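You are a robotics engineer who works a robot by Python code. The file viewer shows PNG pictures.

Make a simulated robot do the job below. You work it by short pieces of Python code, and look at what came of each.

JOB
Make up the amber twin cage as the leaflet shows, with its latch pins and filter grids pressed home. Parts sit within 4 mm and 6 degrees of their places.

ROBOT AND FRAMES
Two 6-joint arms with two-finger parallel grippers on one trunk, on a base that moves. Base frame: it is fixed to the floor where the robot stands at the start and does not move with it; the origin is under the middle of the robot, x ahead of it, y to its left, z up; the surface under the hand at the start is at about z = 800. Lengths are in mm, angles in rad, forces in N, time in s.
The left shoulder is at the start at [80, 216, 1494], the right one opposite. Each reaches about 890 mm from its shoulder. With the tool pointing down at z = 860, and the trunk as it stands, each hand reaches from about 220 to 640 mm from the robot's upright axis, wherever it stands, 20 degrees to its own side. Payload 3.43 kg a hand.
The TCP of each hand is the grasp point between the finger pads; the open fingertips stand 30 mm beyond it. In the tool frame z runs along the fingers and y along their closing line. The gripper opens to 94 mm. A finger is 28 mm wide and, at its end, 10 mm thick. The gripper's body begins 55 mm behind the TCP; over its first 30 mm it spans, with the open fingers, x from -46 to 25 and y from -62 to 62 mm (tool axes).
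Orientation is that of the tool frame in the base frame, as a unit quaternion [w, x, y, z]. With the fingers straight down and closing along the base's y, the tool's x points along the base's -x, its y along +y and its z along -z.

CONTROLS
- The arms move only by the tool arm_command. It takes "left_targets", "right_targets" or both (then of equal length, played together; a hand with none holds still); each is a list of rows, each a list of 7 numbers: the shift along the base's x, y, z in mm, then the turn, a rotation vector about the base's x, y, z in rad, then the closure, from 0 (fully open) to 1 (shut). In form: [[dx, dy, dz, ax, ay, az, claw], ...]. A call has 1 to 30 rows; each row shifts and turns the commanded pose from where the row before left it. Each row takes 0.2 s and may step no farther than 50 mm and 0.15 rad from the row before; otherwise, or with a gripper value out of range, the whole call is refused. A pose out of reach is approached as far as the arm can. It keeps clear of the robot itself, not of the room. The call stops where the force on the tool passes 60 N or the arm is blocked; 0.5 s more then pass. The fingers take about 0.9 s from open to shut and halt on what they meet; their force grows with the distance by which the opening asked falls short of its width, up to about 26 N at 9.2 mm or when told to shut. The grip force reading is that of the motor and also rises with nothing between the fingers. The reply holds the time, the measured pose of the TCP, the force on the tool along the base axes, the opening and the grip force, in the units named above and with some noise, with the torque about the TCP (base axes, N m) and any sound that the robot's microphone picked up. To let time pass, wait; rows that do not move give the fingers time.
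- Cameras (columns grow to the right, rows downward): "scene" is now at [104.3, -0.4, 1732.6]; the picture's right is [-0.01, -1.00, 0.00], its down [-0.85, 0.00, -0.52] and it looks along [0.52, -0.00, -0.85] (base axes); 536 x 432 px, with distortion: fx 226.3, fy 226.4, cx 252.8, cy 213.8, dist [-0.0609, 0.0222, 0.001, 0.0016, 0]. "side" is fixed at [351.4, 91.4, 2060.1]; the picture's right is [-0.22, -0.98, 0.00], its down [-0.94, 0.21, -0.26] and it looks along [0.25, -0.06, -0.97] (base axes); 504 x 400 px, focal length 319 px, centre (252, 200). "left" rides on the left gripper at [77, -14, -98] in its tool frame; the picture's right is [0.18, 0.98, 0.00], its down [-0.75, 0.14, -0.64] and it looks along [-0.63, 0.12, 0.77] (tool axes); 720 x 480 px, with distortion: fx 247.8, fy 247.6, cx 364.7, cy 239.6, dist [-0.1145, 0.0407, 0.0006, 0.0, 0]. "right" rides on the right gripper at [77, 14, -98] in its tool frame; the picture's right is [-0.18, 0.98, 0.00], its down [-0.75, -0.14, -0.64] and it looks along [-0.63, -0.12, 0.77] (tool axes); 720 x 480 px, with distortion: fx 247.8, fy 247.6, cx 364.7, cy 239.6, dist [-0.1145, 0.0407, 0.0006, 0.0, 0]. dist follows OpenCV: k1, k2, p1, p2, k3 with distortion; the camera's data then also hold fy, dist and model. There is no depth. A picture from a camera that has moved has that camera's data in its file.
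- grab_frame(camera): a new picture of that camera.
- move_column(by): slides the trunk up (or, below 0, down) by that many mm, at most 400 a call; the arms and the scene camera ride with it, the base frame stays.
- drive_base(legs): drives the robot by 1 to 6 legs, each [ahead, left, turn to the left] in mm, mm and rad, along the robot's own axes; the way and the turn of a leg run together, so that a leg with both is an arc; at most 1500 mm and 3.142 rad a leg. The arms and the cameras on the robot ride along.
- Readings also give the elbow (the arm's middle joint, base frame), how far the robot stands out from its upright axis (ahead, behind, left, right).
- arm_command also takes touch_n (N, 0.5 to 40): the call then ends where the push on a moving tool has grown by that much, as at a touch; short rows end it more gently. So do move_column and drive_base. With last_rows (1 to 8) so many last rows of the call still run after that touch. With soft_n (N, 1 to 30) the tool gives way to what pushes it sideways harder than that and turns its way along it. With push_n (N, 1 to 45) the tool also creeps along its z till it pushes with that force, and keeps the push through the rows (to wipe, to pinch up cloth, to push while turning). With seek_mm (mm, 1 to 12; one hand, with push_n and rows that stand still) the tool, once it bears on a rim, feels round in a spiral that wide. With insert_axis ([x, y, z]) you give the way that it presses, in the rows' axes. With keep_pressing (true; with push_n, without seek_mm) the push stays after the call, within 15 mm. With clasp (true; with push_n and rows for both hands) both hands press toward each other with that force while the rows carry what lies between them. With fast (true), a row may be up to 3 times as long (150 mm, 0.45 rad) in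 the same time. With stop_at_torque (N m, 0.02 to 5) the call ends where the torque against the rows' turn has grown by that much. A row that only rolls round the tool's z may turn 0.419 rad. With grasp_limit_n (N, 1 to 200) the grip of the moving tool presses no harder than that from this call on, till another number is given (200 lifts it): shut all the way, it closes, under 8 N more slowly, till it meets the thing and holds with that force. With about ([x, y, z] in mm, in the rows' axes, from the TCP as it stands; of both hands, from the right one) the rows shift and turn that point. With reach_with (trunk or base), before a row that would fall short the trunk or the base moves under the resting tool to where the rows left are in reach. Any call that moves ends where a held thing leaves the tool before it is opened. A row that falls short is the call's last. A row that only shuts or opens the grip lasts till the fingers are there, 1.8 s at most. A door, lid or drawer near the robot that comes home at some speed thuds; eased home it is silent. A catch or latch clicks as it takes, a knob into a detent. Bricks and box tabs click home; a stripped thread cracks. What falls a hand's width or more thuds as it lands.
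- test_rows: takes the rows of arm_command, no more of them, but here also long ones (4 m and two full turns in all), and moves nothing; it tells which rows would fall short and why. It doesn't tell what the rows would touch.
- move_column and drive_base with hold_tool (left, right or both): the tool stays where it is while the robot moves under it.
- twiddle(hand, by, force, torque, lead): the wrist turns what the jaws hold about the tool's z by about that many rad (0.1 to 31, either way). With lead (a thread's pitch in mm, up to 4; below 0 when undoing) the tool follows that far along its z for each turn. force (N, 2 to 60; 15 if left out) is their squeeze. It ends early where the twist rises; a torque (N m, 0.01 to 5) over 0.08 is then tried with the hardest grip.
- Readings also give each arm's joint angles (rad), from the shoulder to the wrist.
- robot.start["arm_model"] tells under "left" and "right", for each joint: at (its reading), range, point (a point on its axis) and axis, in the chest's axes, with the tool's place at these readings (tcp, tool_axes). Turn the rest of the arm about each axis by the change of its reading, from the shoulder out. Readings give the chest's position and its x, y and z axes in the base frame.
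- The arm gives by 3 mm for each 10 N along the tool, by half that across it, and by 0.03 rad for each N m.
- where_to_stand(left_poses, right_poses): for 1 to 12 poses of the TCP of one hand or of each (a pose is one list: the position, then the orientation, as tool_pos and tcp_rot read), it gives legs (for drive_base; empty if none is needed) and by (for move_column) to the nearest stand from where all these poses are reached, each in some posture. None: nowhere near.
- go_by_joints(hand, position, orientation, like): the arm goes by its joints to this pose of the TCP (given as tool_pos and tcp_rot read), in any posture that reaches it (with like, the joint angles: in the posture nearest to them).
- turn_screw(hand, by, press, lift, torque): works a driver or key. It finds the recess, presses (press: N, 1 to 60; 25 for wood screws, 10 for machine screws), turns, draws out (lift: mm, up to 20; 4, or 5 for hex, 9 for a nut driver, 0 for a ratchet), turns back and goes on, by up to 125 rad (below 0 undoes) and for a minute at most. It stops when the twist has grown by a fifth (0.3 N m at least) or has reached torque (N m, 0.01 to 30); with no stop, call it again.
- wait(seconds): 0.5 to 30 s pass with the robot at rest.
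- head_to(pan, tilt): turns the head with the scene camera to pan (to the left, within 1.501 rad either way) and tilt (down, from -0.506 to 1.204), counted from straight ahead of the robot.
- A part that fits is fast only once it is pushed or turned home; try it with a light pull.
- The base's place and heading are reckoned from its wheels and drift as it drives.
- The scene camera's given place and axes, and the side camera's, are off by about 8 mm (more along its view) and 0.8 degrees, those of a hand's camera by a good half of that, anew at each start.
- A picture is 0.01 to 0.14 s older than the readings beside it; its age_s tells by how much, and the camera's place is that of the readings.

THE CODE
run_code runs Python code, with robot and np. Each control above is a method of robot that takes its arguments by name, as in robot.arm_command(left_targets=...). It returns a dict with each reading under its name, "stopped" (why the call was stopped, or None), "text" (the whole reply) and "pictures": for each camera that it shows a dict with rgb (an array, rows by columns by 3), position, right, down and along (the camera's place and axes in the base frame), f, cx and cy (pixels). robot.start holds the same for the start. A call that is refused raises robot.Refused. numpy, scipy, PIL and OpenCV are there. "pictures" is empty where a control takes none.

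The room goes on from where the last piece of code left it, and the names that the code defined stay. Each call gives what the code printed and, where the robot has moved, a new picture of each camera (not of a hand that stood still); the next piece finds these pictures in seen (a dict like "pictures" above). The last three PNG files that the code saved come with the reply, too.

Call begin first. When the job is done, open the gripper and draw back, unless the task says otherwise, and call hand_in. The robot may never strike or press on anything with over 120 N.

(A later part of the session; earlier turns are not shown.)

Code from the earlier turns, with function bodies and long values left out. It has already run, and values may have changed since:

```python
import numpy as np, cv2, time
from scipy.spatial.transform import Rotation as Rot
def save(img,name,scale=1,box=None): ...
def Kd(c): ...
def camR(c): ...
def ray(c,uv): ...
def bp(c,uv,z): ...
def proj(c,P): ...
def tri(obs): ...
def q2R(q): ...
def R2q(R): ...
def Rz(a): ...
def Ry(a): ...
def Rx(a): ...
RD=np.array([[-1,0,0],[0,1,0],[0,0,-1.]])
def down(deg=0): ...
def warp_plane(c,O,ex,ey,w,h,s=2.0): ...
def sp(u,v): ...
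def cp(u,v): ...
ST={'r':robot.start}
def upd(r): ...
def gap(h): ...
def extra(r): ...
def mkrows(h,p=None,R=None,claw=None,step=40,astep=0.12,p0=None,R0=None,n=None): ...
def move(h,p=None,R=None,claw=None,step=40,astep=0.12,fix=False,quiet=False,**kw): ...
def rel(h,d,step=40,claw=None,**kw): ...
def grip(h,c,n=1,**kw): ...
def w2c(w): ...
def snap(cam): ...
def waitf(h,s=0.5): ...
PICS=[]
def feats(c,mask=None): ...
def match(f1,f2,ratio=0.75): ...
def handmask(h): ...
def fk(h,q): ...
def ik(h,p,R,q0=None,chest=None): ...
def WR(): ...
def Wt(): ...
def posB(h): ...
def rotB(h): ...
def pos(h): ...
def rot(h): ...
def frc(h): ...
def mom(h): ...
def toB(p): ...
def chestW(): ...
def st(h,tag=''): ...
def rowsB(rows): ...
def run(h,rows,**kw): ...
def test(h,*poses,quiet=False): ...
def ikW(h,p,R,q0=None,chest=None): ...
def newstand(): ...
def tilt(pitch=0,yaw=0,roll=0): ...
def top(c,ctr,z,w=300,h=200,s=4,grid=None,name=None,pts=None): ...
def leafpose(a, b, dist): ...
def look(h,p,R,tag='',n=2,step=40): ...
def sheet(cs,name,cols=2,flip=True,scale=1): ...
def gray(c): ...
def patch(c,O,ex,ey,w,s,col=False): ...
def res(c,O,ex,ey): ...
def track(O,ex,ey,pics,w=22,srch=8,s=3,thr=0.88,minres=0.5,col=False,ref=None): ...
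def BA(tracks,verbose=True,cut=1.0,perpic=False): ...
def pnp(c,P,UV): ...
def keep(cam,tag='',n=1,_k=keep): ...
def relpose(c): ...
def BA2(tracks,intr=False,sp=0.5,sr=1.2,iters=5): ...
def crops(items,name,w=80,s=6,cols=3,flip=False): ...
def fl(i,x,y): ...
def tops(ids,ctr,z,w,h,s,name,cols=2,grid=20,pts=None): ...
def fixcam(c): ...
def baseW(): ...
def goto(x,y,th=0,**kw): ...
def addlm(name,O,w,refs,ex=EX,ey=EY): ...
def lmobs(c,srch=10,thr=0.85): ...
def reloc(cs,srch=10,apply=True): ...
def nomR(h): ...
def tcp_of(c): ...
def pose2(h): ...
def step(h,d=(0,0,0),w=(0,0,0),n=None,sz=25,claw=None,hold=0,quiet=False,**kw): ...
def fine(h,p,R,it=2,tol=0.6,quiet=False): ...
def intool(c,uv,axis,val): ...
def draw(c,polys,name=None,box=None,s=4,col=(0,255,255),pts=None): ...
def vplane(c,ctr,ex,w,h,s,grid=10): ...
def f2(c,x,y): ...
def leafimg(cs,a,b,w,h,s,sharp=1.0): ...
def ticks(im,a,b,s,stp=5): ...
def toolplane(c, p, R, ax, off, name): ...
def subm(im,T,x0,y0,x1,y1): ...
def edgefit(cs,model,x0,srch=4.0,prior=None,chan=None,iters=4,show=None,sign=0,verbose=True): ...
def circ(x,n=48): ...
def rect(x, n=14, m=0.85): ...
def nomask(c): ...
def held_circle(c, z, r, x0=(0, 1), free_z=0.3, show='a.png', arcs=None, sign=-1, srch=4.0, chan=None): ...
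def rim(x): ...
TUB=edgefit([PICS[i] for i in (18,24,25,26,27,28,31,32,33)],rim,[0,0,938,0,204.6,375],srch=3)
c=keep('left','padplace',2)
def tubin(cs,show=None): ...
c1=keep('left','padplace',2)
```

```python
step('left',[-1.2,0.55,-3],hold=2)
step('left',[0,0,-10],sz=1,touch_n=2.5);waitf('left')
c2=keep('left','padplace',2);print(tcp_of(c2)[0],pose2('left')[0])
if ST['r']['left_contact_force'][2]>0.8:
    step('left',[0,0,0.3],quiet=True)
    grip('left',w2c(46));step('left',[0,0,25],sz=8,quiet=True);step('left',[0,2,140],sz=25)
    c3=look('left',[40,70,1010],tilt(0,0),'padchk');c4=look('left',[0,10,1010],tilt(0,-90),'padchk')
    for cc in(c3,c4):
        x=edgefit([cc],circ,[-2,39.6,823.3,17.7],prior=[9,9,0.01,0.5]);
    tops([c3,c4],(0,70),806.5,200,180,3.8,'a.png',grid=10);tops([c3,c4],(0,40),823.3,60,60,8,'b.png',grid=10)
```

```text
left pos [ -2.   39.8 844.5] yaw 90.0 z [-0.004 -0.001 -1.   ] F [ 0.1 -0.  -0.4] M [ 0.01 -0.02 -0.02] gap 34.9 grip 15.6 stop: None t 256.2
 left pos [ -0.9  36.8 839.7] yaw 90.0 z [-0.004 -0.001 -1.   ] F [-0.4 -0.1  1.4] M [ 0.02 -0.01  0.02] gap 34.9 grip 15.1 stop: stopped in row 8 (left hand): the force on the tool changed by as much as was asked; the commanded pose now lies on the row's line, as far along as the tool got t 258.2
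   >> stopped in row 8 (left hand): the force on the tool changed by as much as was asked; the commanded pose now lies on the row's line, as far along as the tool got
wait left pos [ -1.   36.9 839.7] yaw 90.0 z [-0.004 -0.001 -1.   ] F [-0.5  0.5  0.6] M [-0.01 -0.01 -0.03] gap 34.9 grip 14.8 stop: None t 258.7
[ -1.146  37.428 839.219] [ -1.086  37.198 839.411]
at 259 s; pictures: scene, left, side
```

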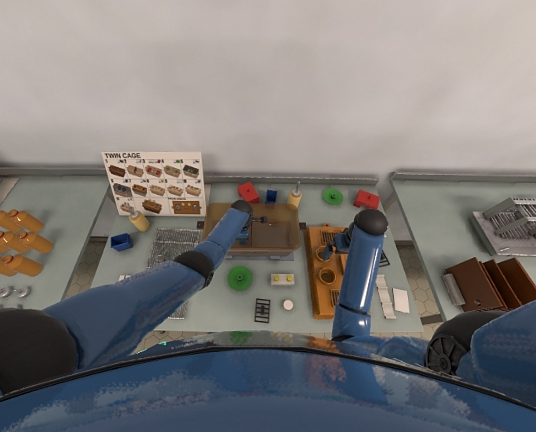

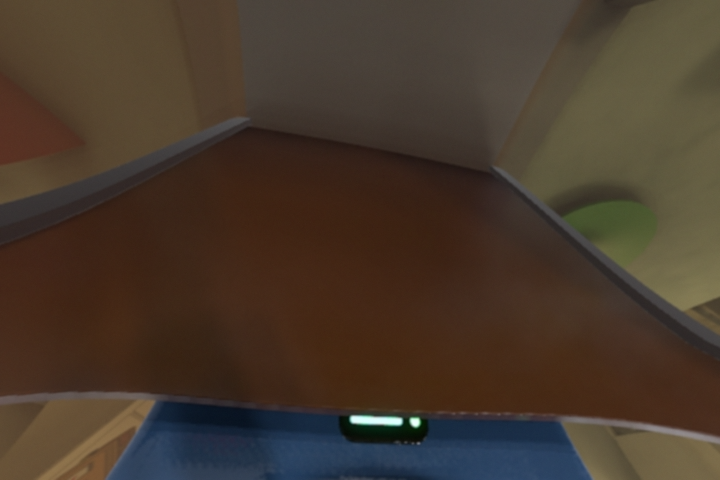

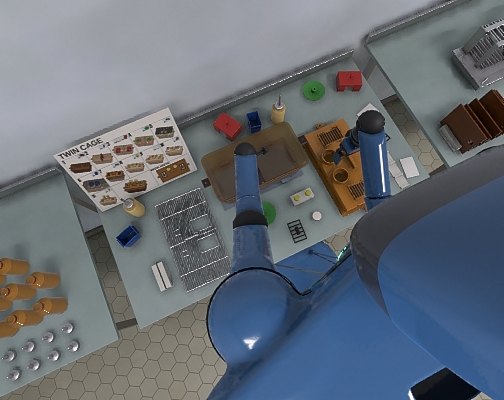

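```python
grip('left',w2c(46));step('left',[0,0,25],sz=8,quiet=True);step('left',[0,2,150],sz=25)
c3=look('left',[40,90,1010],tilt(0,0),'padchk');c4=look('left',[0,10,1010],tilt(0,-90),'padchk')
def floorfit(cs,show=None):
    def fm(x):
        P,N=rect(x,n=30,m=1.0);Q=(P-np.array(x[:3]))@Rz(np.radians(x[3]));lon=np.abs(N[:,0])>0.5
        m=np.where(lon,(np.abs(Q[:,1])<135)&(np.abs(Q[:,1])>12),np.abs(Q[:,0])<48);return P[m],N[m]
    return edgefit(cs,fm,[-1,0,806.7,0,141,310.5],prior=[5,5,0.1,0.2,0.1,0.1],srch=4.5,show=show,chan=lambda im:(im[...,0]-im[...,2])/(im.sum(2)+1)*300,sign=1)
for cc in(c3,c4):
    x=edgefit([cc],circ,[-2,39.6,823.3,17.7],prior=[9,9,0.01,0.5]);f=floorfit([cc]);print('pad rel',x[:2]-f[:2])
tops([c3,c4],(0,80),806.7,200,180,3.8,'a.png',grid=10);tops([c3,c4],(0,40),823.3,60,60,8,'b.png',grid=10)
```

```text
grip left pos [ -1.5  39.4 839.9] yaw 90.0 z [-0.004 -0.001 -1.   ] F [-0.1 -0.9 -0.5] M [ 0.    0.01 -0.02] gap 45.5 grip 0.1 stop: None t 259.5
 left pos [  -1.4   41.3 1015.3] yaw 90.0 z [-0.002 -0.001 -1.   ] F [-0.6  0.9  0. ] M [-0.    0.04  0.02] gap 45.5 grip 0.0 stop: None t 262.4
fit [ -2.44  38.74 823.3   18.03] n 48 med 0.15 inl 0.98
fit [ -2.99   1.16 806.71  -0.08 142.34 310.51] n 64 med 0.2 inl 0.91
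pad rel [ 0.547 37.584]
fit [ -1.44  39.16 823.3   18.12] n 48 med 0.12 inl 1.0
fit [ -1.97   2.53 806.71  -0.52 142.25 310.5 ] n 46 med 0.25 inl 0.7
pad rel [ 0.527 36.637]
at 269 s; pictures: scene, left, side, a.png, b.png
```

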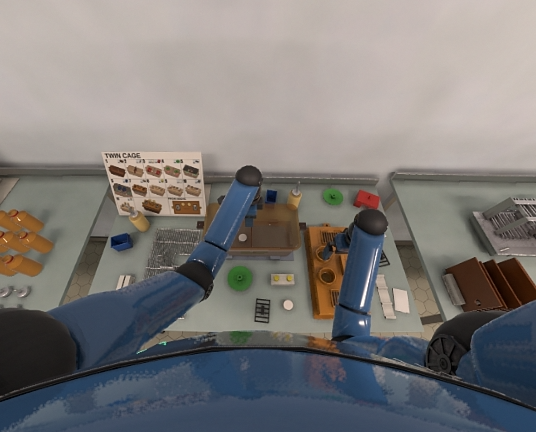

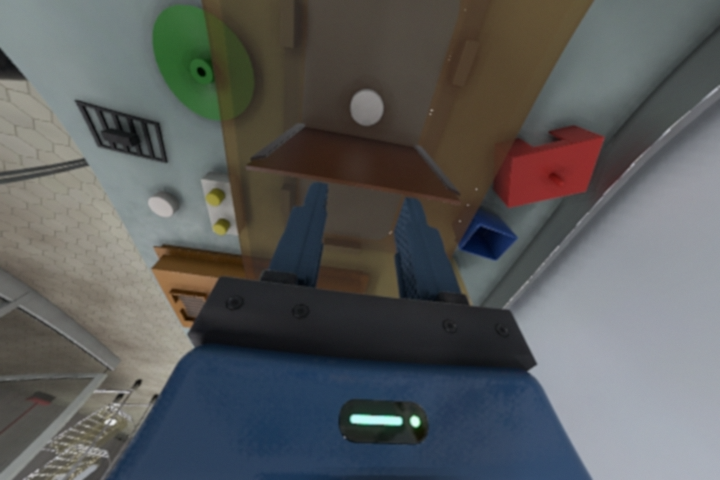

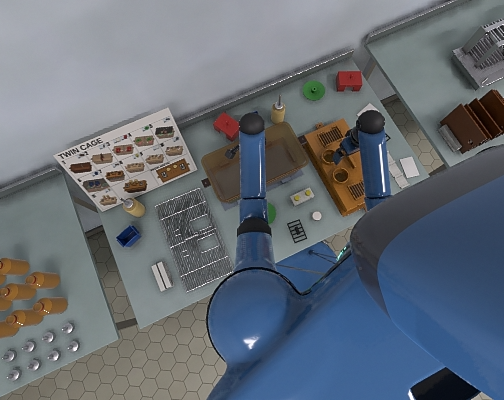

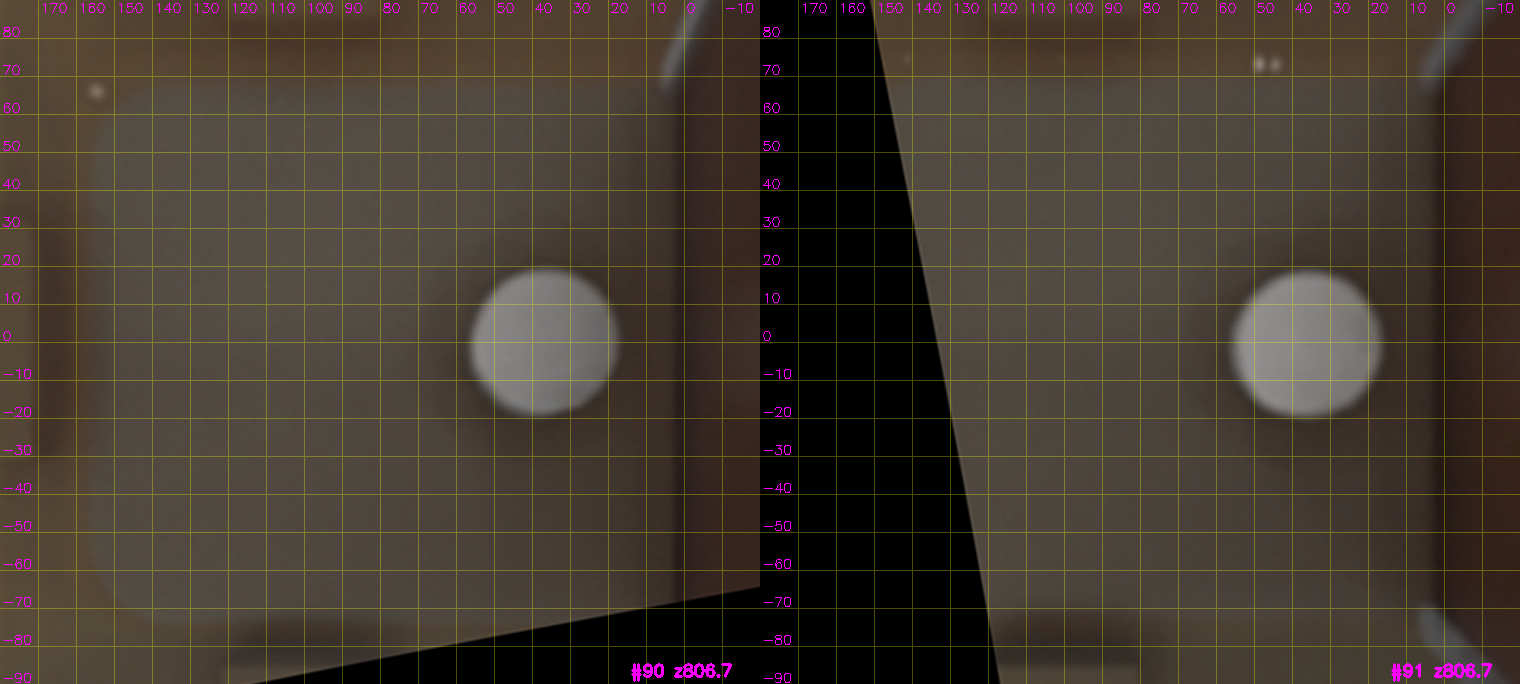

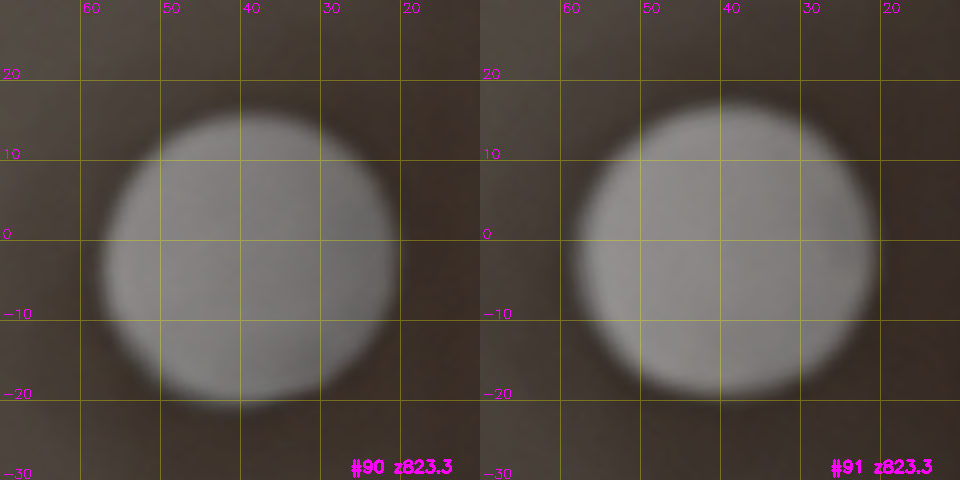

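```python
move('left',[-100,300,1030],tilt(0,0),claw=0,quiet=True)
ok=test('right',([-220,-160,960],tilt(0,0)),([-277,-141.5,900],None),([-277,-141.5,833],None),([-277,-141.5,900],None),([-230,-130,990],tilt(0,-45)),([-100,-70,1005],tilt(0,-90)),([0,-40,1000],None),([0,-40,838],None))
if ok:
    move('right',[-220,-160,980],tilt(0,0),quiet=True)
    move('right',[-277,-141.5,890],tilt(0,0),claw=w2c(55),quiet=True)
    fine('right',[-277,-141.5,880],tilt(0,0),it=1)
    c=keep('right','pad',2)
    x=edgefit([c],circ,[-277,-141.5,816.7,17.6],prior=[9,9,0.01,0.5],sign=-1,show='a.png')
    p,R=tcp_of(c);print('pad in tool',R.T@(x[:3]-p))
    d=x[:3]-p
    step('right',[d[0],d[1],833-p[2]],sz=10,touch_n=5)
    grip('right',1.0,grasp_limit_n=15);waitf('right')
    c0=keep('right','pad',2);p0,R0=tcp_of(c0)
    step('right',[0,0,60],sz=15);upd(robot.wait(seconds=0.5))
    c=keep('right','pad',2)
    pin=held_circle(c,p0[2]-816.7,17.75,x0=(0,0),arcs=0.6,sign=0,show='b.png');print(pin,p0)
```

```text
right 12 rows: every row is in reach
fine right [-279.1 -141.2  879.6] err [-2.1  0.3 -0.4] [-2.5 -0.2  0.3] F [-0.4  0.4 -1.1]
fit [-277.24 -141.58  816.7    17.83] n 47 med 0.08 inl 0.98
pad in tool [-1.793 -0.383 63.226]
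 right pos [-276.7 -141.7  833.1] yaw 0.0 z [-0.    -0.002 -1.   ] F [-0.3  0.3 -0.6] M [0.01 0.02 0.01] gap 55.0 grip 0.0 stop: None t 277.9
grip right pos [-276.8 -141.4  832.9] yaw 0.0 z [-0.    -0.002 -1.   ] F [-0.3 -0.4  0.7] M [ 0.01 -0.02  0.01] gap 34.4 grip 15.1 stop: None t 279.5
wait right pos [-276.8 -141.4  832.9] yaw 0.0 z [-0.    -0.002 -1.   ] F [-0.7 -0.3 -0.4] M [ 0.05 -0.01  0.01] gap 34.3 grip 15.2 stop: None t 280.0
 right pos [-276.8 -143.5  893.4] yaw 0.0 z [-0.    -0.002 -1.   ] F [ 0.5  0.3 -1. ] M [ 0.02 -0.    0.  ] gap 34.3 grip 15.2 stop: None t 281.3
fit [  0.36  -0.2  -15.52  17.78] n 33 med 0.05 inl 0.91
[-0.365 -0.201 15.522] [-276.522 -141.218  833.284]
at 282 s; pictures: scene, right, left, side, a.png, b.png
```

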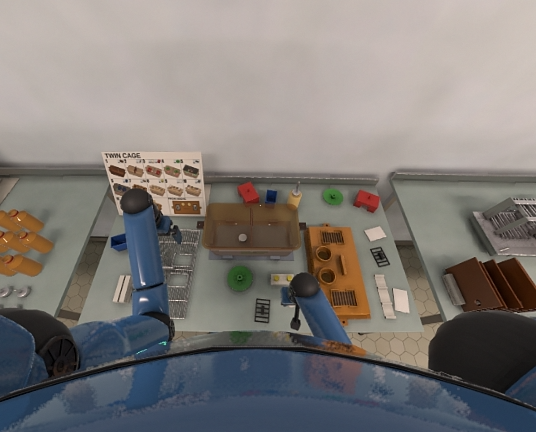

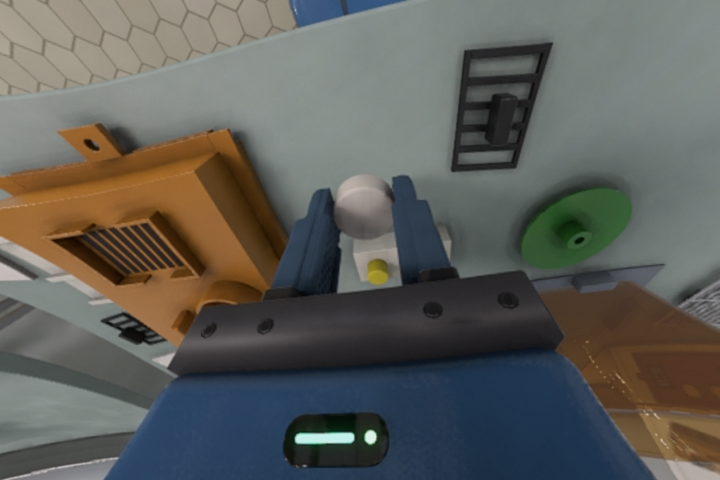

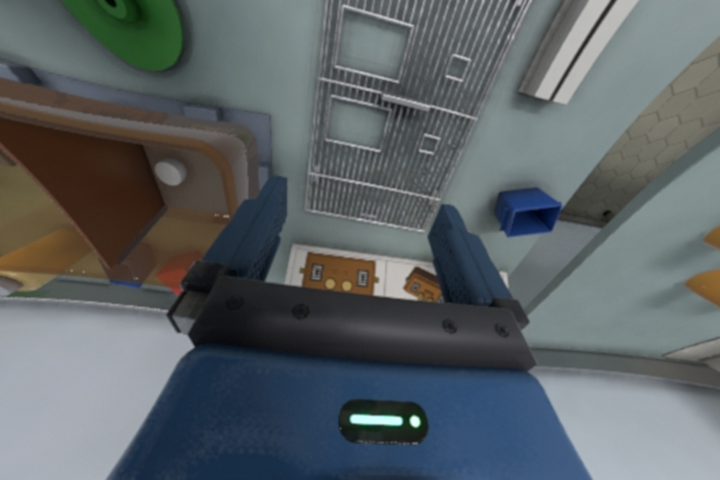

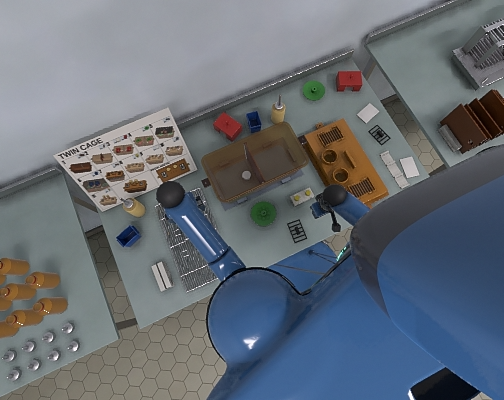

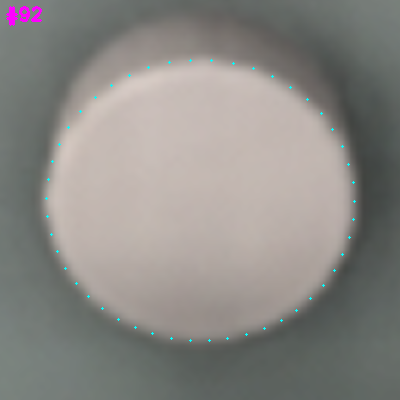

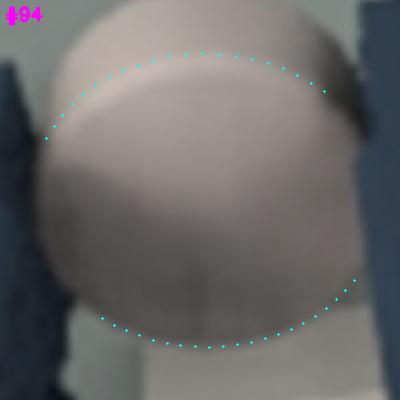

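```python
move('right',[-230,-130,990],tilt(0,-45),quiet=True)
move('right',[-100,-70,1005],tilt(0,-90),quiet=True)
move('right',[-2,-39,1000],tilt(0,-90),quiet=True)
fine('right',[-2,-39,960],tilt(0,-90),it=1)
step('right',[0,0,-85],sz=15,touch_n=5)
if not ST['r']['stopped']:
    step('right',[0,0,-28],sz=6,touch_n=4);upd(robot.wait(seconds=0.5))
    c2=keep('right','padplace',2);p,R=tcp_of(c2);print(p,'pad at',p+R@pin)
    f=floorfit([c2])
    tops([c2],(0,30),806.7,120,200,5,'a.png',grid=10,cols=1)
```

```text
fine right [ -2.3 -38.2 960.1] err [-0.3  0.8  0.1] [ 1.9 -0.  -2.4] F [-0.3 -0.3 -0.4]
 right pos [ -1.8 -39.5 872.4] yaw -90.1 z [ 0.002  0.001 -1.   ] F [-0.9  0.4  0. ] M [-0.01 -0.02  0.  ] gap 34.3 grip 15.5 stop: None t 292.6
 right pos [ -1.8 -38.8 846.4] yaw -90.1 z [-0.001  0.002 -1.   ] F [-0.6 -0.1 -0.4] M [-0.02 -0.01 -0.05] gap 34.3 grip 14.9 stop: None t 294.2
[ -1.507 -38.526 846.539] pad at [ -1.745 -38.885 831.017]
fit [ -1.18  -0.   806.73   0.   141.03 310.5 ] n 9 med 0.1 inl 1.0
at 295 s; pictures: scene, right, side, a.png
```

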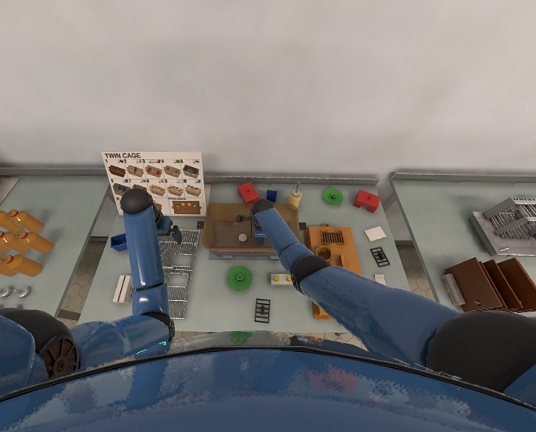

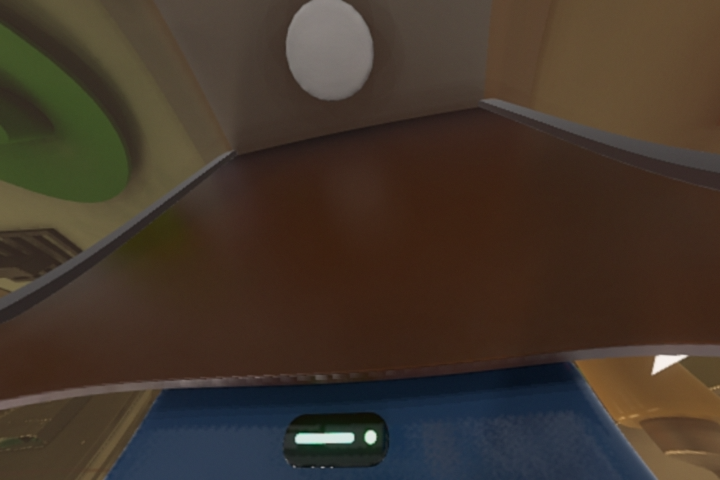

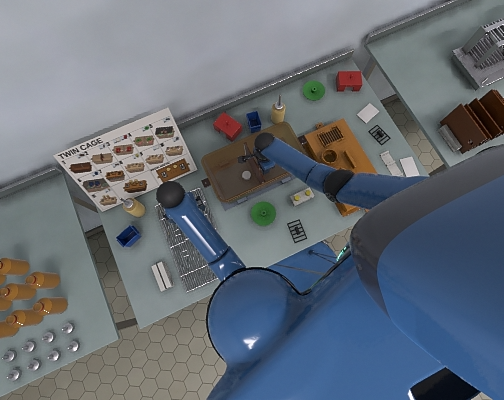

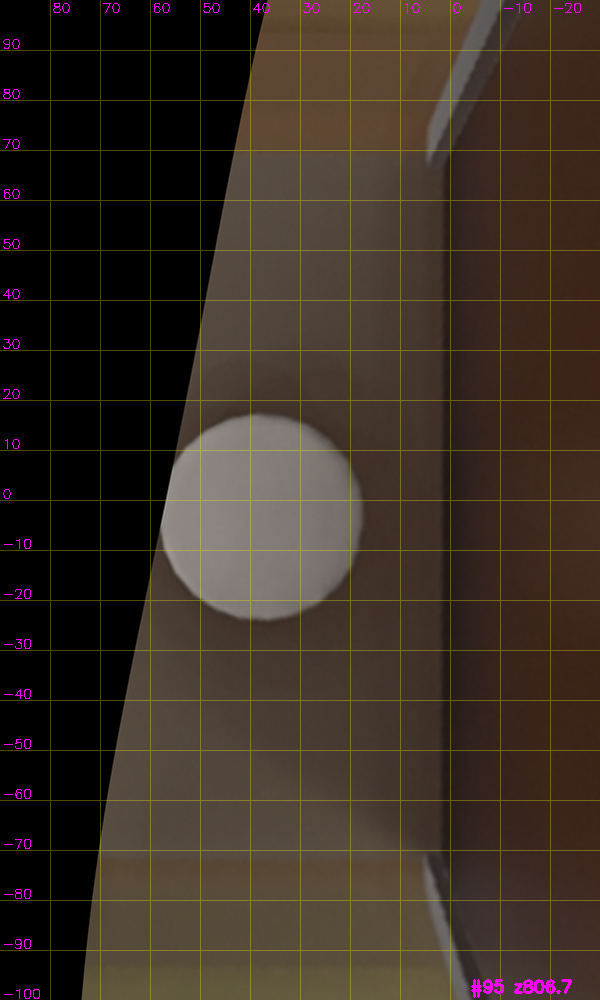

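```python
step('right',[0.6,-0.95,-3],hold=2)
r=step('right',[0,0,-10],sz=1,touch_n=2.5)
if r['stopped'] and pos('right')[2]<843:
    grip('right',w2c(46));step('right',[0,0,25],sz=8,quiet=True);step('right',[0,-2,150],sz=25)
    c4=look('right',[0,-90,1010],tilt(0,-90),'padchk');c3=look('right',[50,-60,1020],tilt(0,0),'padchk')
    for cc in(c3,c4):
        x=edgefit([cc],circ,[-2,-39.6,823.3,17.7],prior=[9,9,0.01,0.5]);f=floorfit([cc]);print('pad rel',x[:2]-f[:2])
    tops([c3,c4],(0,-70),806.7,200,180,3.8,'a.png',grid=10)
```

```text
right pos [  0.  -37.8 844.8] yaw -90.1 z [ 0.002  0.001 -1.   ] F [0.4 0.9 0.7] M [-0.01  0.   -0.03] gap 34.3 grip 15.0 stop: None t 295.3
 right pos [ -1.  -39.1 841.5] yaw -90.1 z [ 0.002  0.001 -1.   ] F [0.  0.5 1. ] M [ 0.   -0.03  0.02] gap 34.3 grip 15.6 stop: stopped in row 5 (right hand): the force on the tool changed by as much as was asked; the commanded pose now lies on the row's line, as far along as the tool got t 296.9
   >> stopped in row 5 (right hand): the force on the tool changed by as much as was asked; the commanded pose now lies on the row's line, as far along as the tool got
grip right pos [ -0.7 -40.3 840.9] yaw -90.1 z [ 0.002  0.001 -1.   ] F [ 0.1  0.3 -1.1] M [0.03 0.02 0.01] gap 46.5 grip 0.0 stop: None t 297.9
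 right pos [  -1.5  -43.1 1014.8] yaw -90.2 z [ 0.     0.003 -1.   ] F [-0.4 -0.6  0.4] M [ 0.02 -0.04  0.  ] gap 46.5 grip 0.0 stop: None t 300.9
fit [ -0.96 -40.66 823.3   17.91] n 48 med 0.06 inl 1.0
Traceback (most recent call last):
  File "code54", line 8, in <module>
    x=edgefit([cc],circ,[-2,-39.6,823.3,17.7],prior=[9,9,0.01,0.5]);f=floorfit([cc]);print('pad rel',x[:2]-f[:2])
                                                                      ~~~~~~~~^^^^^^
  File "code51", line 8, in floorfit
    return edgefit(cs,fm,[-1,0,806.7,0,141,310.5],prior=[5,5,0.1,0.2,0.1,0.1],srch=4.5,show=show,chan=lambda im:(im[...,0]-im[...,2])/(im.sum(2)+1)*300,sign=1)
IndexError: index 80 is out of bounds for axis 0 with size 80
at 306 s; pictures: scene, right, side
```

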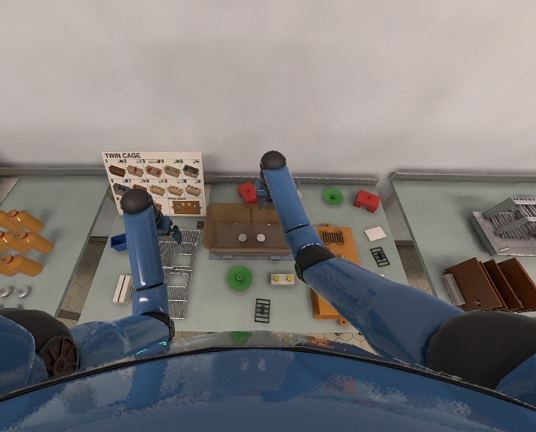

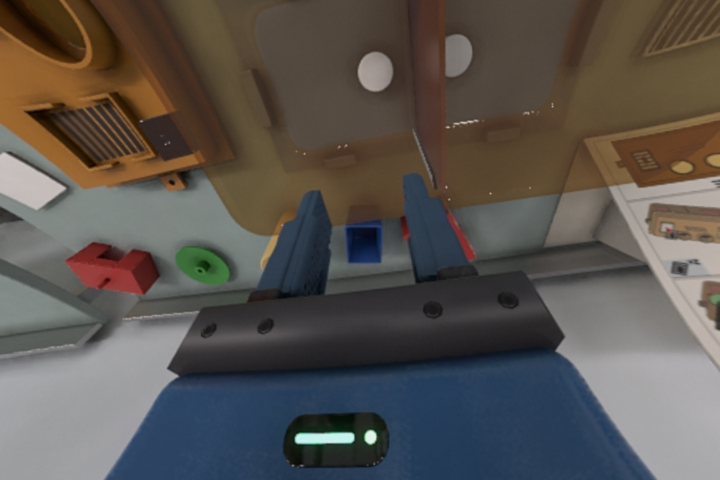

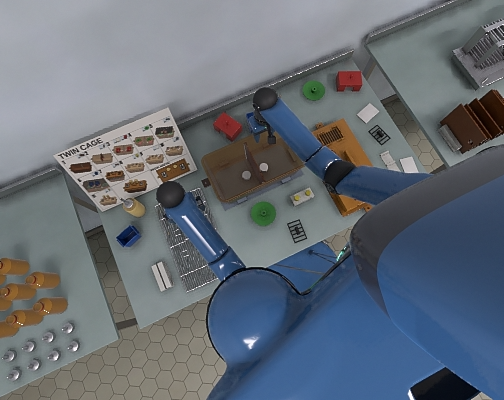

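```python
def masked_rect(x0,n,fn):
    P,N=rect([0,0,0,0,x0[4],x0[5]],n=n,m=1.0);m=fn(P,np.abs(N[:,0])>0.5)
    def mod(x):
        P,N=rect(x,n=n,m=1.0);return P[m],N[m]
    return mod
fm=masked_rect([0,0,0,0,141,310.5],30,lambda Q,lon:np.where(lon,(np.abs(Q[:,1])<135)&(np.abs(Q[:,1])>12),np.abs(Q[:,0])<48))
rim=masked_rect(TUB,40,lambda Q,lon:np.where(lon,np.abs(Q[:,1])<152,(np.abs(Q[:,0])<70)&(np.abs(Q[:,0])>18)))
def floorfit(cs,show=None):
    return edgefit(cs,fm,[-1.5,0,806.7,0,141.5,311.5],prior=[5,5,0.1,0.2,0.1,0.1],srch=4.5,show=show,chan=lambda im:(im[...,0]-im[...,2])/(im.sum(2)+1)*300,sign=1)
def tubin(cs,show=None):
    return edgefit(cs,rim,[-1.5,0.3,*TUB[2:]],prior=[5,5,0.4,0.3,0.01,0.01],srch=5,show=show)
for cc in(c3,c4):
    x=edgefit([cc],circ,[-2,-39.6,823.3,17.7],prior=[9,9,0.01,0.5]);f=floorfit([cc]);t=tubin([cc]);print('pad rel floor',x[:2]-f[:2],'rim',x[:2]-t[:2])
tops([c3],(0,0),806.7,360,180,4,'a.png',grid=10,cols=1)
```

```text
fit [ -0.96 -40.66 823.3   17.91] n 48 med 0.06 inl 1.0
fit [ -1.17  -0.38 806.83  -0.17 141.55 311.55] n 55 med 0.18 inl 0.91
fit [ -1.    -0.56 938.92  -0.16 204.5  374.47] n 36 med 0.08 inl 0.94
pad rel floor [  0.212 -40.278] rim [  0.04  -40.099]
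fit [ -0.93 -40.73 823.3   17.81] n 48 med 0.06 inl 1.0
fit [ -1.32   0.42 806.71  -0.07 142.84 311.5 ] n 47 med 0.18 inl 0.91
fit [ -1.13   0.41 939.14  -0.04 204.5  374.47] n 32 med 0.11 inl 0.84
pad rel floor [  0.396 -41.149] rim [  0.203 -41.141]
at 306 s; pictures: a.png
```

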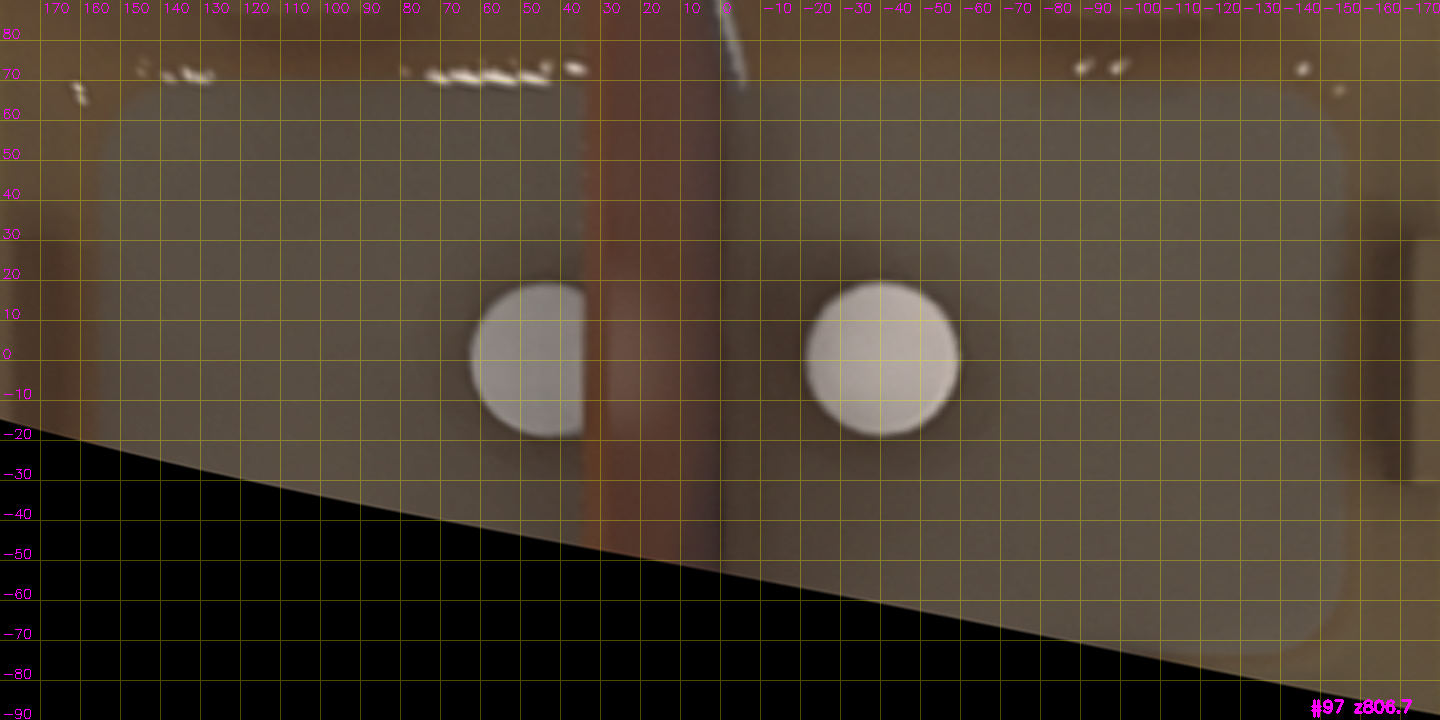

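```python
move('left',[-120,260,1140],tilt(40,0),quiet=True)
move('right',[-30,-130,1040],tilt(0,-20),claw=0,quiet=True)
goto(-532,105,np.radians(20));upd(robot.wait(seconds=0.5))
L=[keep('left','loc',2),keep('right','loc',2)]
L.append(look('right',[30,130,1030],tilt(0,0),'loc'))
L.append(look('right',[-130,-60,1020],tilt(0,0),'loc'))
L.append(look('right',[160,20,1030],tilt(0,28),'hut'))
reloc(L)
tubin([c for c in L if c is not None])
sheet(L,'a.png')
```

```text
drive stop: None [-530.829  104.196    0.346]
reloc dx,dy,dth(mrad) [ 0.18  0.5  -1.33] shift at tub [ 0.04 -0.21  0.  ]
 pic 98 17 med 0.12 [ 0.3 -0.4  0.6 -0.3  0.4  0.4] {}
 pic 99 10 med 0.12 [-0.2 -0.1  0.2  0.2 -0.5  0.1] {'pinblock2': 0.0}
 pic 100 9 med 0.12 [ 0.6  0.7 -0.7 -0.5  0.1  0.2] {'jigFR': 0.1}
 pic 101 18 med 0.11 [ 0.1  0.6  0.7 -0.3  0.2 -0. ] {'pinblock0': 0.3, 'pinblock1': 0.4, 'pinblock2': 0.1, 'pinblock3': 0.1, 'jigFR': 0.2, 'jigFL': 0.1, 'wheel': 0.2}
 pic 102 11 med 0.13 [-0.2  0.2 -0.8  0.9 -0.3 -0.2] {}
fit [ -1.07   1.28 938.11  -0.11 204.5  374.47] n 170 med 0.2 inl 0.84
at 318 s; pictures: scene, right, left, side, a.png
```

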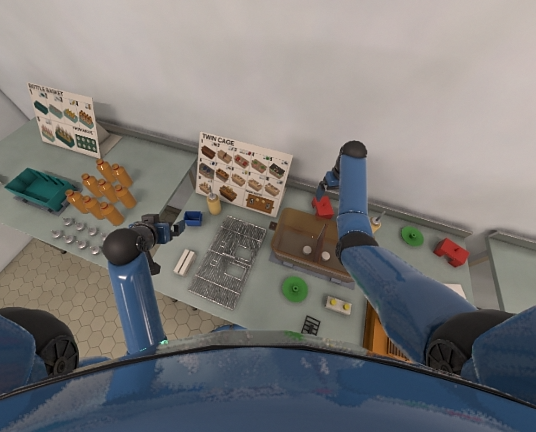

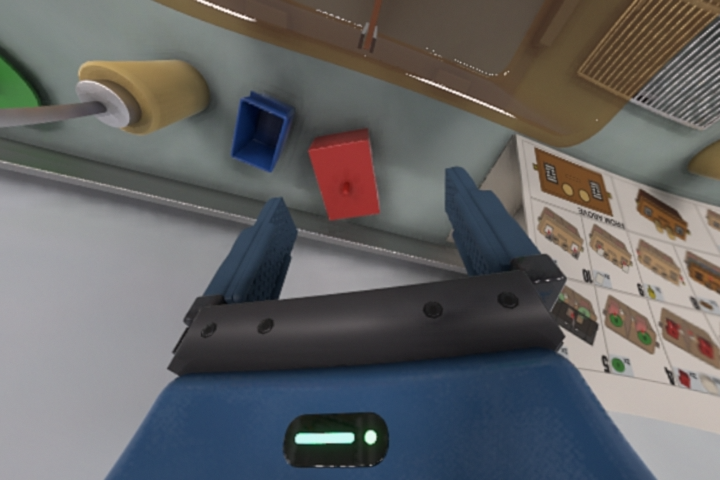

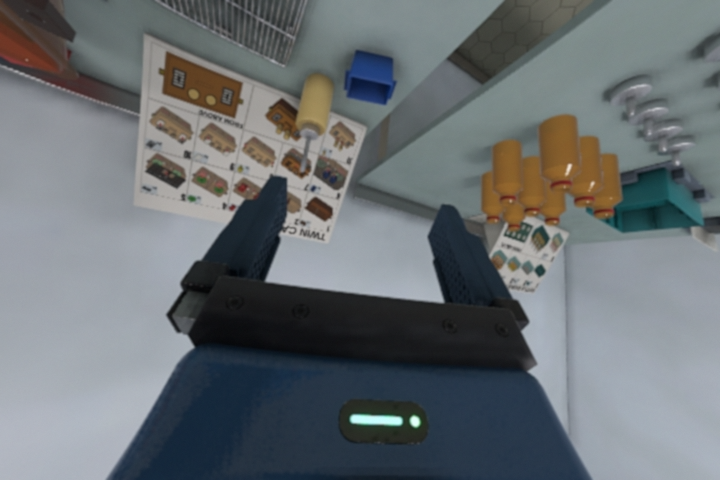

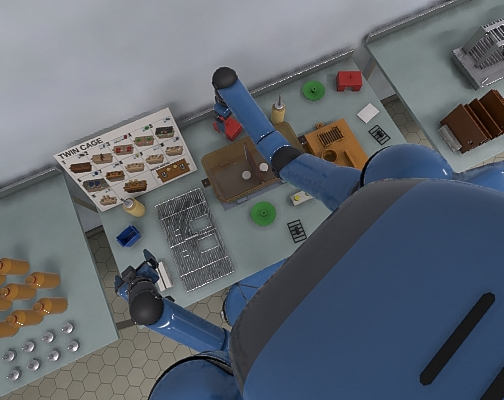

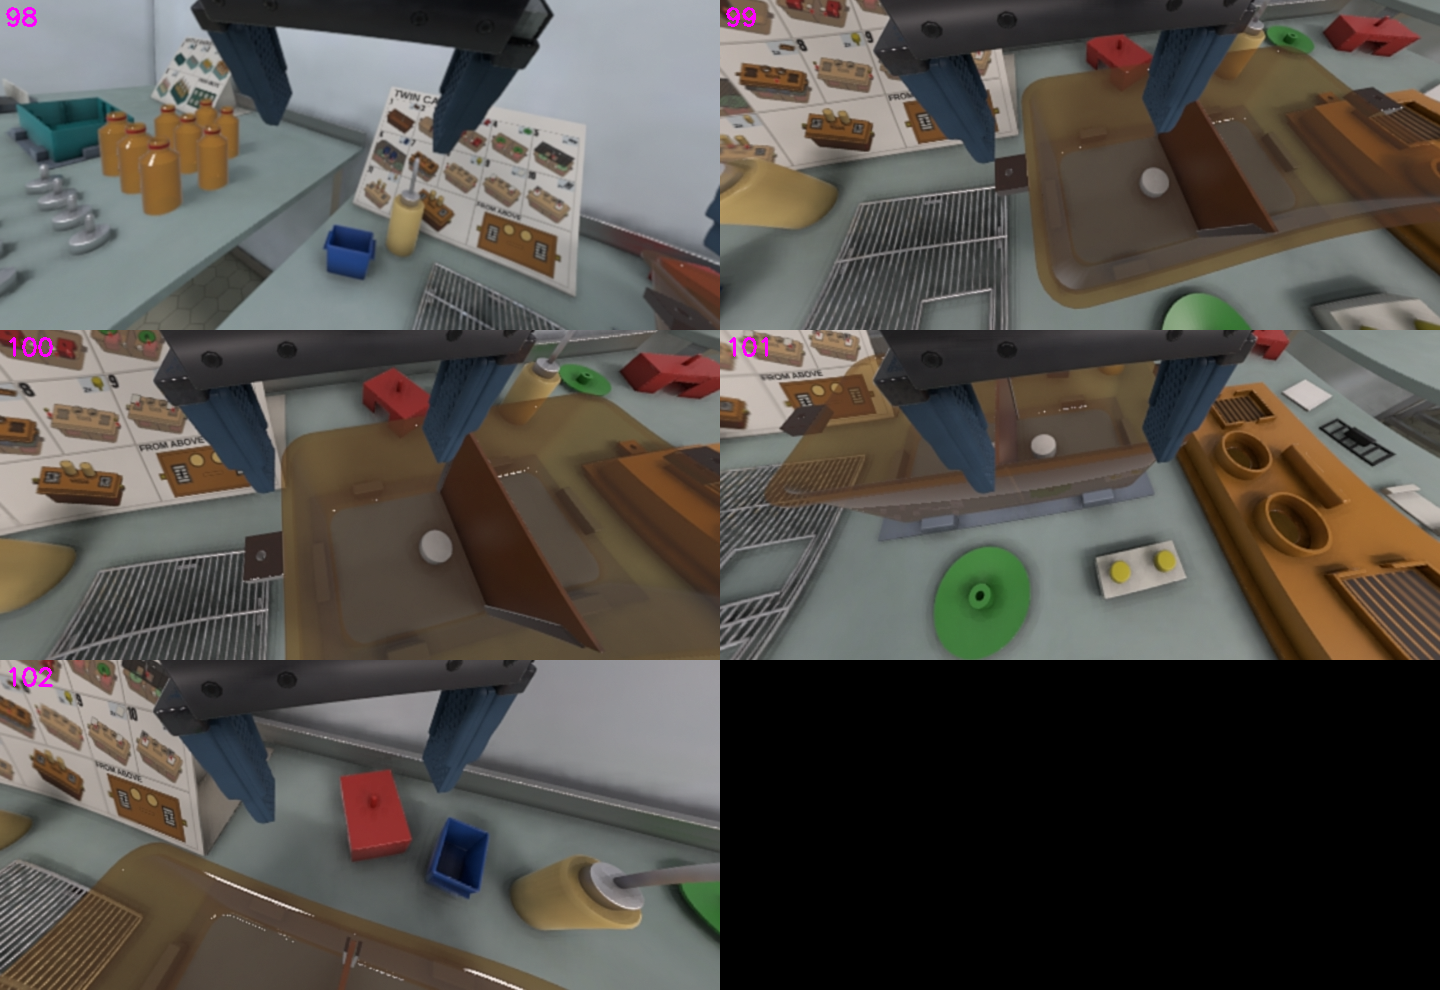

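```python
def column(by,**kw):
    r=upd(robot.move_column(by=float(by),**kw));print('column',by,r['stopped'],'chest z',r['chest position'][2],'L',pos('left').round(0),'R',pos('right').round(0));extra(r);return r
move('right',[228,18,1020],tilt(0,28),quiet=True);upd(robot.wait(seconds=0.5))
ch=keep('right','hut',2)
red=lambda im:(im[...,0]-0.5*im[...,1]-0.5*im[...,2])
HUT1=edgefit([ch,PICS[102],PICS[27],PICS[71],PICS[86],PICS[91]],rect,[229.6,18.5,850,27.8,98,68],srch=3,show='a.png')
column(-60,hold_tool='right')
column(-85)
upd(robot.wait(seconds=0.5));ch2=keep('right','hut',2)
x=edgefit([ch2],rect,HUT1,prior=[5,5,0.01,3,0.1,0.1],srch=4,show='b.png');p,R=tcp_of(ch2);print(p,R.T@(x[:3]-p))
test('right',([x[0],x[1],864],tilt(0,x[3])))
```

```text
fit [230.59  18.14 847.4   26.38 101.54  70.33] n 323 med 0.37 inl 0.63
column -60 None chest z 1435.0 L [-228.  487. 1079.] R [ 229.   18. 1019.]
column -85 None chest z 1350.7 L [-227.  486.  997.] R [229.  18. 935.]
fit [230.33  17.91 847.4   26.24 101.51  70.99] n 56 med 0.13 inl 0.88
[228.158  16.88  934.451] [-2.184  0.047 87.056]
right 1 rows: every row is in reach
at 324 s; pictures: scene, right, left, side, a.png, b.png
```

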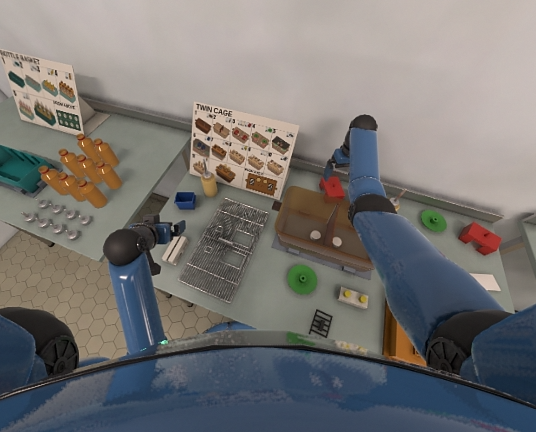

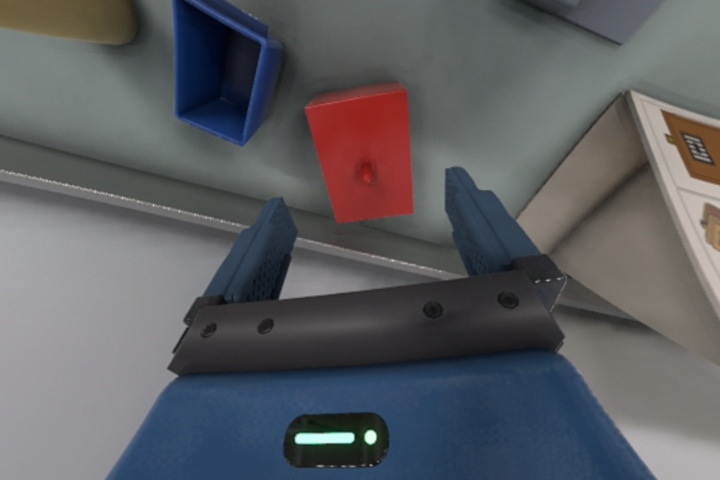

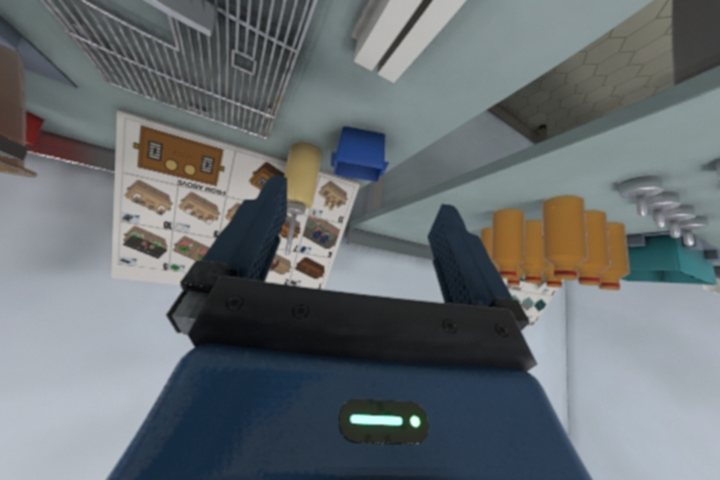

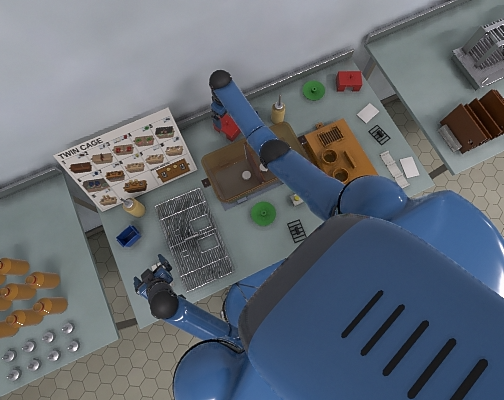

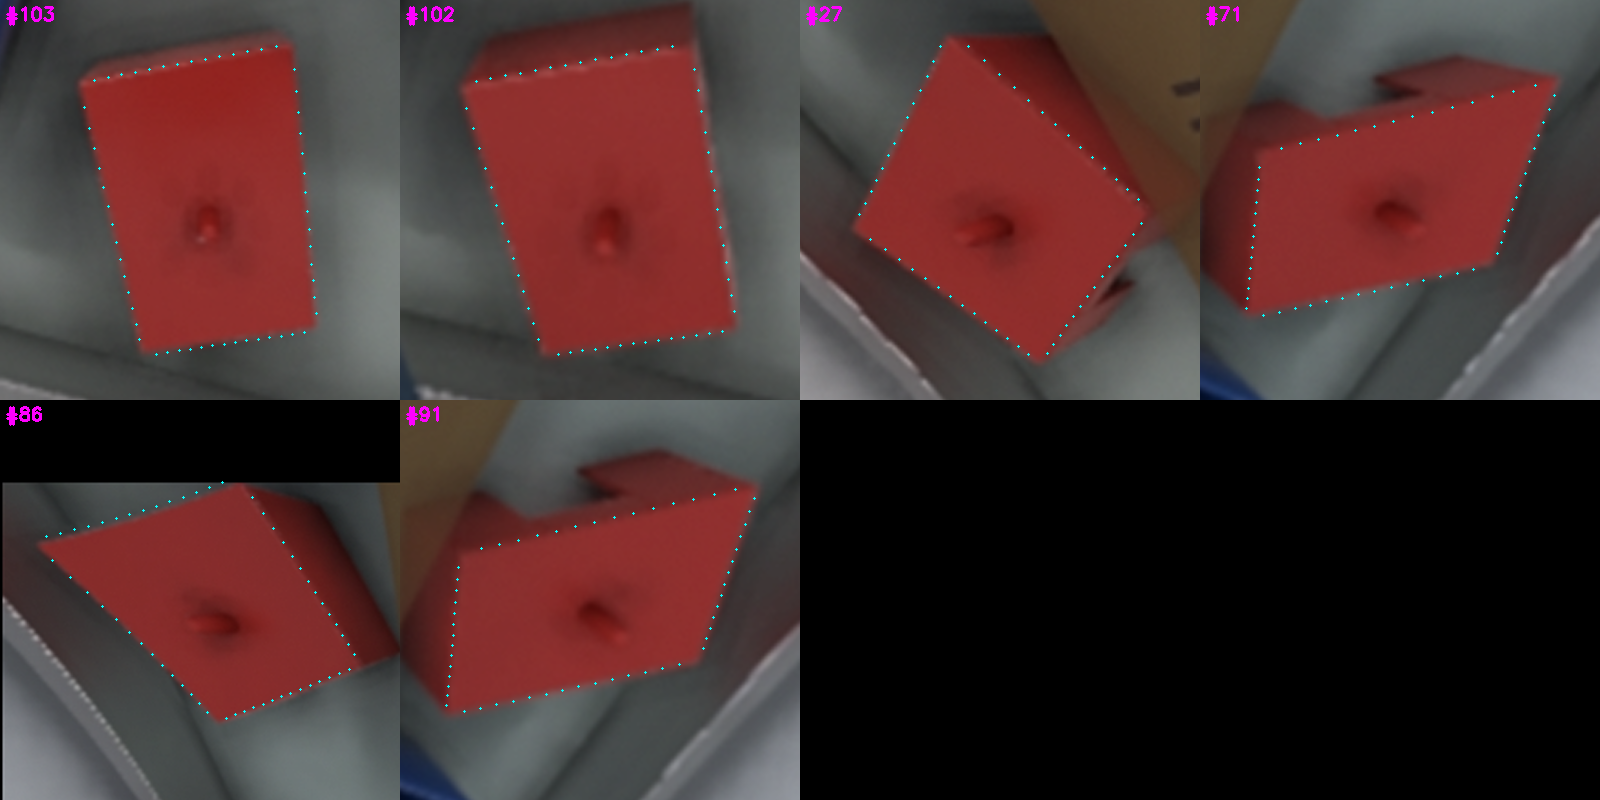

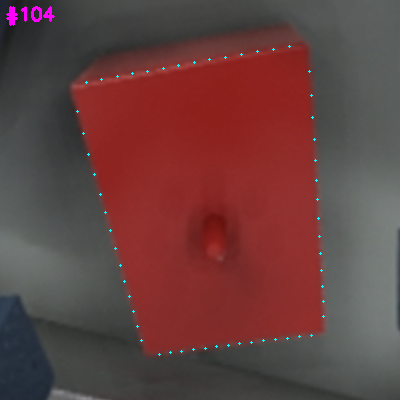

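```python
w=Rot.from_matrix(tilt(0,x[3])@R.T).as_rotvec()
step('right',[x[0]-p[0],x[1]-p[1],-40],w=w,claw=w2c(86),sz=12,touch_n=5)
step('right',[0,0,866.5-pose2('right')[0][2]],sz=8,touch_n=5)
grip('right',1.0,grasp_limit_n=20);waitf('right')
c0=keep('right','hut',2);p0,R0=tcp_of(c0);print(p0)
step('right',[0,0,30],sz=8);waitf('right')
c=keep('right','hut',2)
def toolcam(c):
    p,R=tcp_of(c);d=nomask(c);M=RD@R.T
    d.update(position=M@(c['position']-p),right=M@c['right'],down=M@c['down'],along=M@c['along']);return d
save(top(toolcam(c),(0,0),848.5-p0[2],120,140,6,grid=10),'a.png')
```

```text
right pos [231.3  18.3 894.6] yaw 26.5 z [-0.002  0.002 -1.   ] F [-0.3  0.4  0.7] M [-0.01  0.02 -0.02] gap 86.1 grip 0.1 stop: None t 326.3
 right pos [229.2  16.8 867.7] yaw 26.5 z [-0.002  0.002 -1.   ] F [ 0.4 -0.1  0.5] M [ 0.03 -0.02 -0.03] gap 86.1 grip 0.1 stop: None t 327.9
grip right pos [231.4  18.  866.3] yaw 26.5 z [-0.002  0.002 -1.   ] F [-0.4 -0.  -0.6] M [-0.05  0.    0.02] gap 69.7 grip 17.5 stop: None t 329.2
wait right pos [231.3  18.1 866.3] yaw 26.5 z [-0.002 -0.    -1.   ] F [-0.2  0.5 -0.2] M [ 0.02  0.01 -0.02] gap 69.7 grip 17.9 stop: None t 329.7
[228.669  17.632 866.612]
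 right pos [231.8  17.9 897.9] yaw 26.5 z [-0.002 -0.    -1.   ] F [ 0.1 -0.5 -1.2] M [ 0.01 -0.02 -0.02] gap 69.7 grip 18.4 stop: None t 330.9
wait right pos [232.   17.8 897.8] yaw 26.5 z [-0.002 -0.    -1.   ] F [ 0.7 -0.8 -1.3] M [ 0.    0.   -0.02] gap 69.7 grip 18.0 stop: None t 331.4
at 331 s; pictures: scene, right, side, a.png
```

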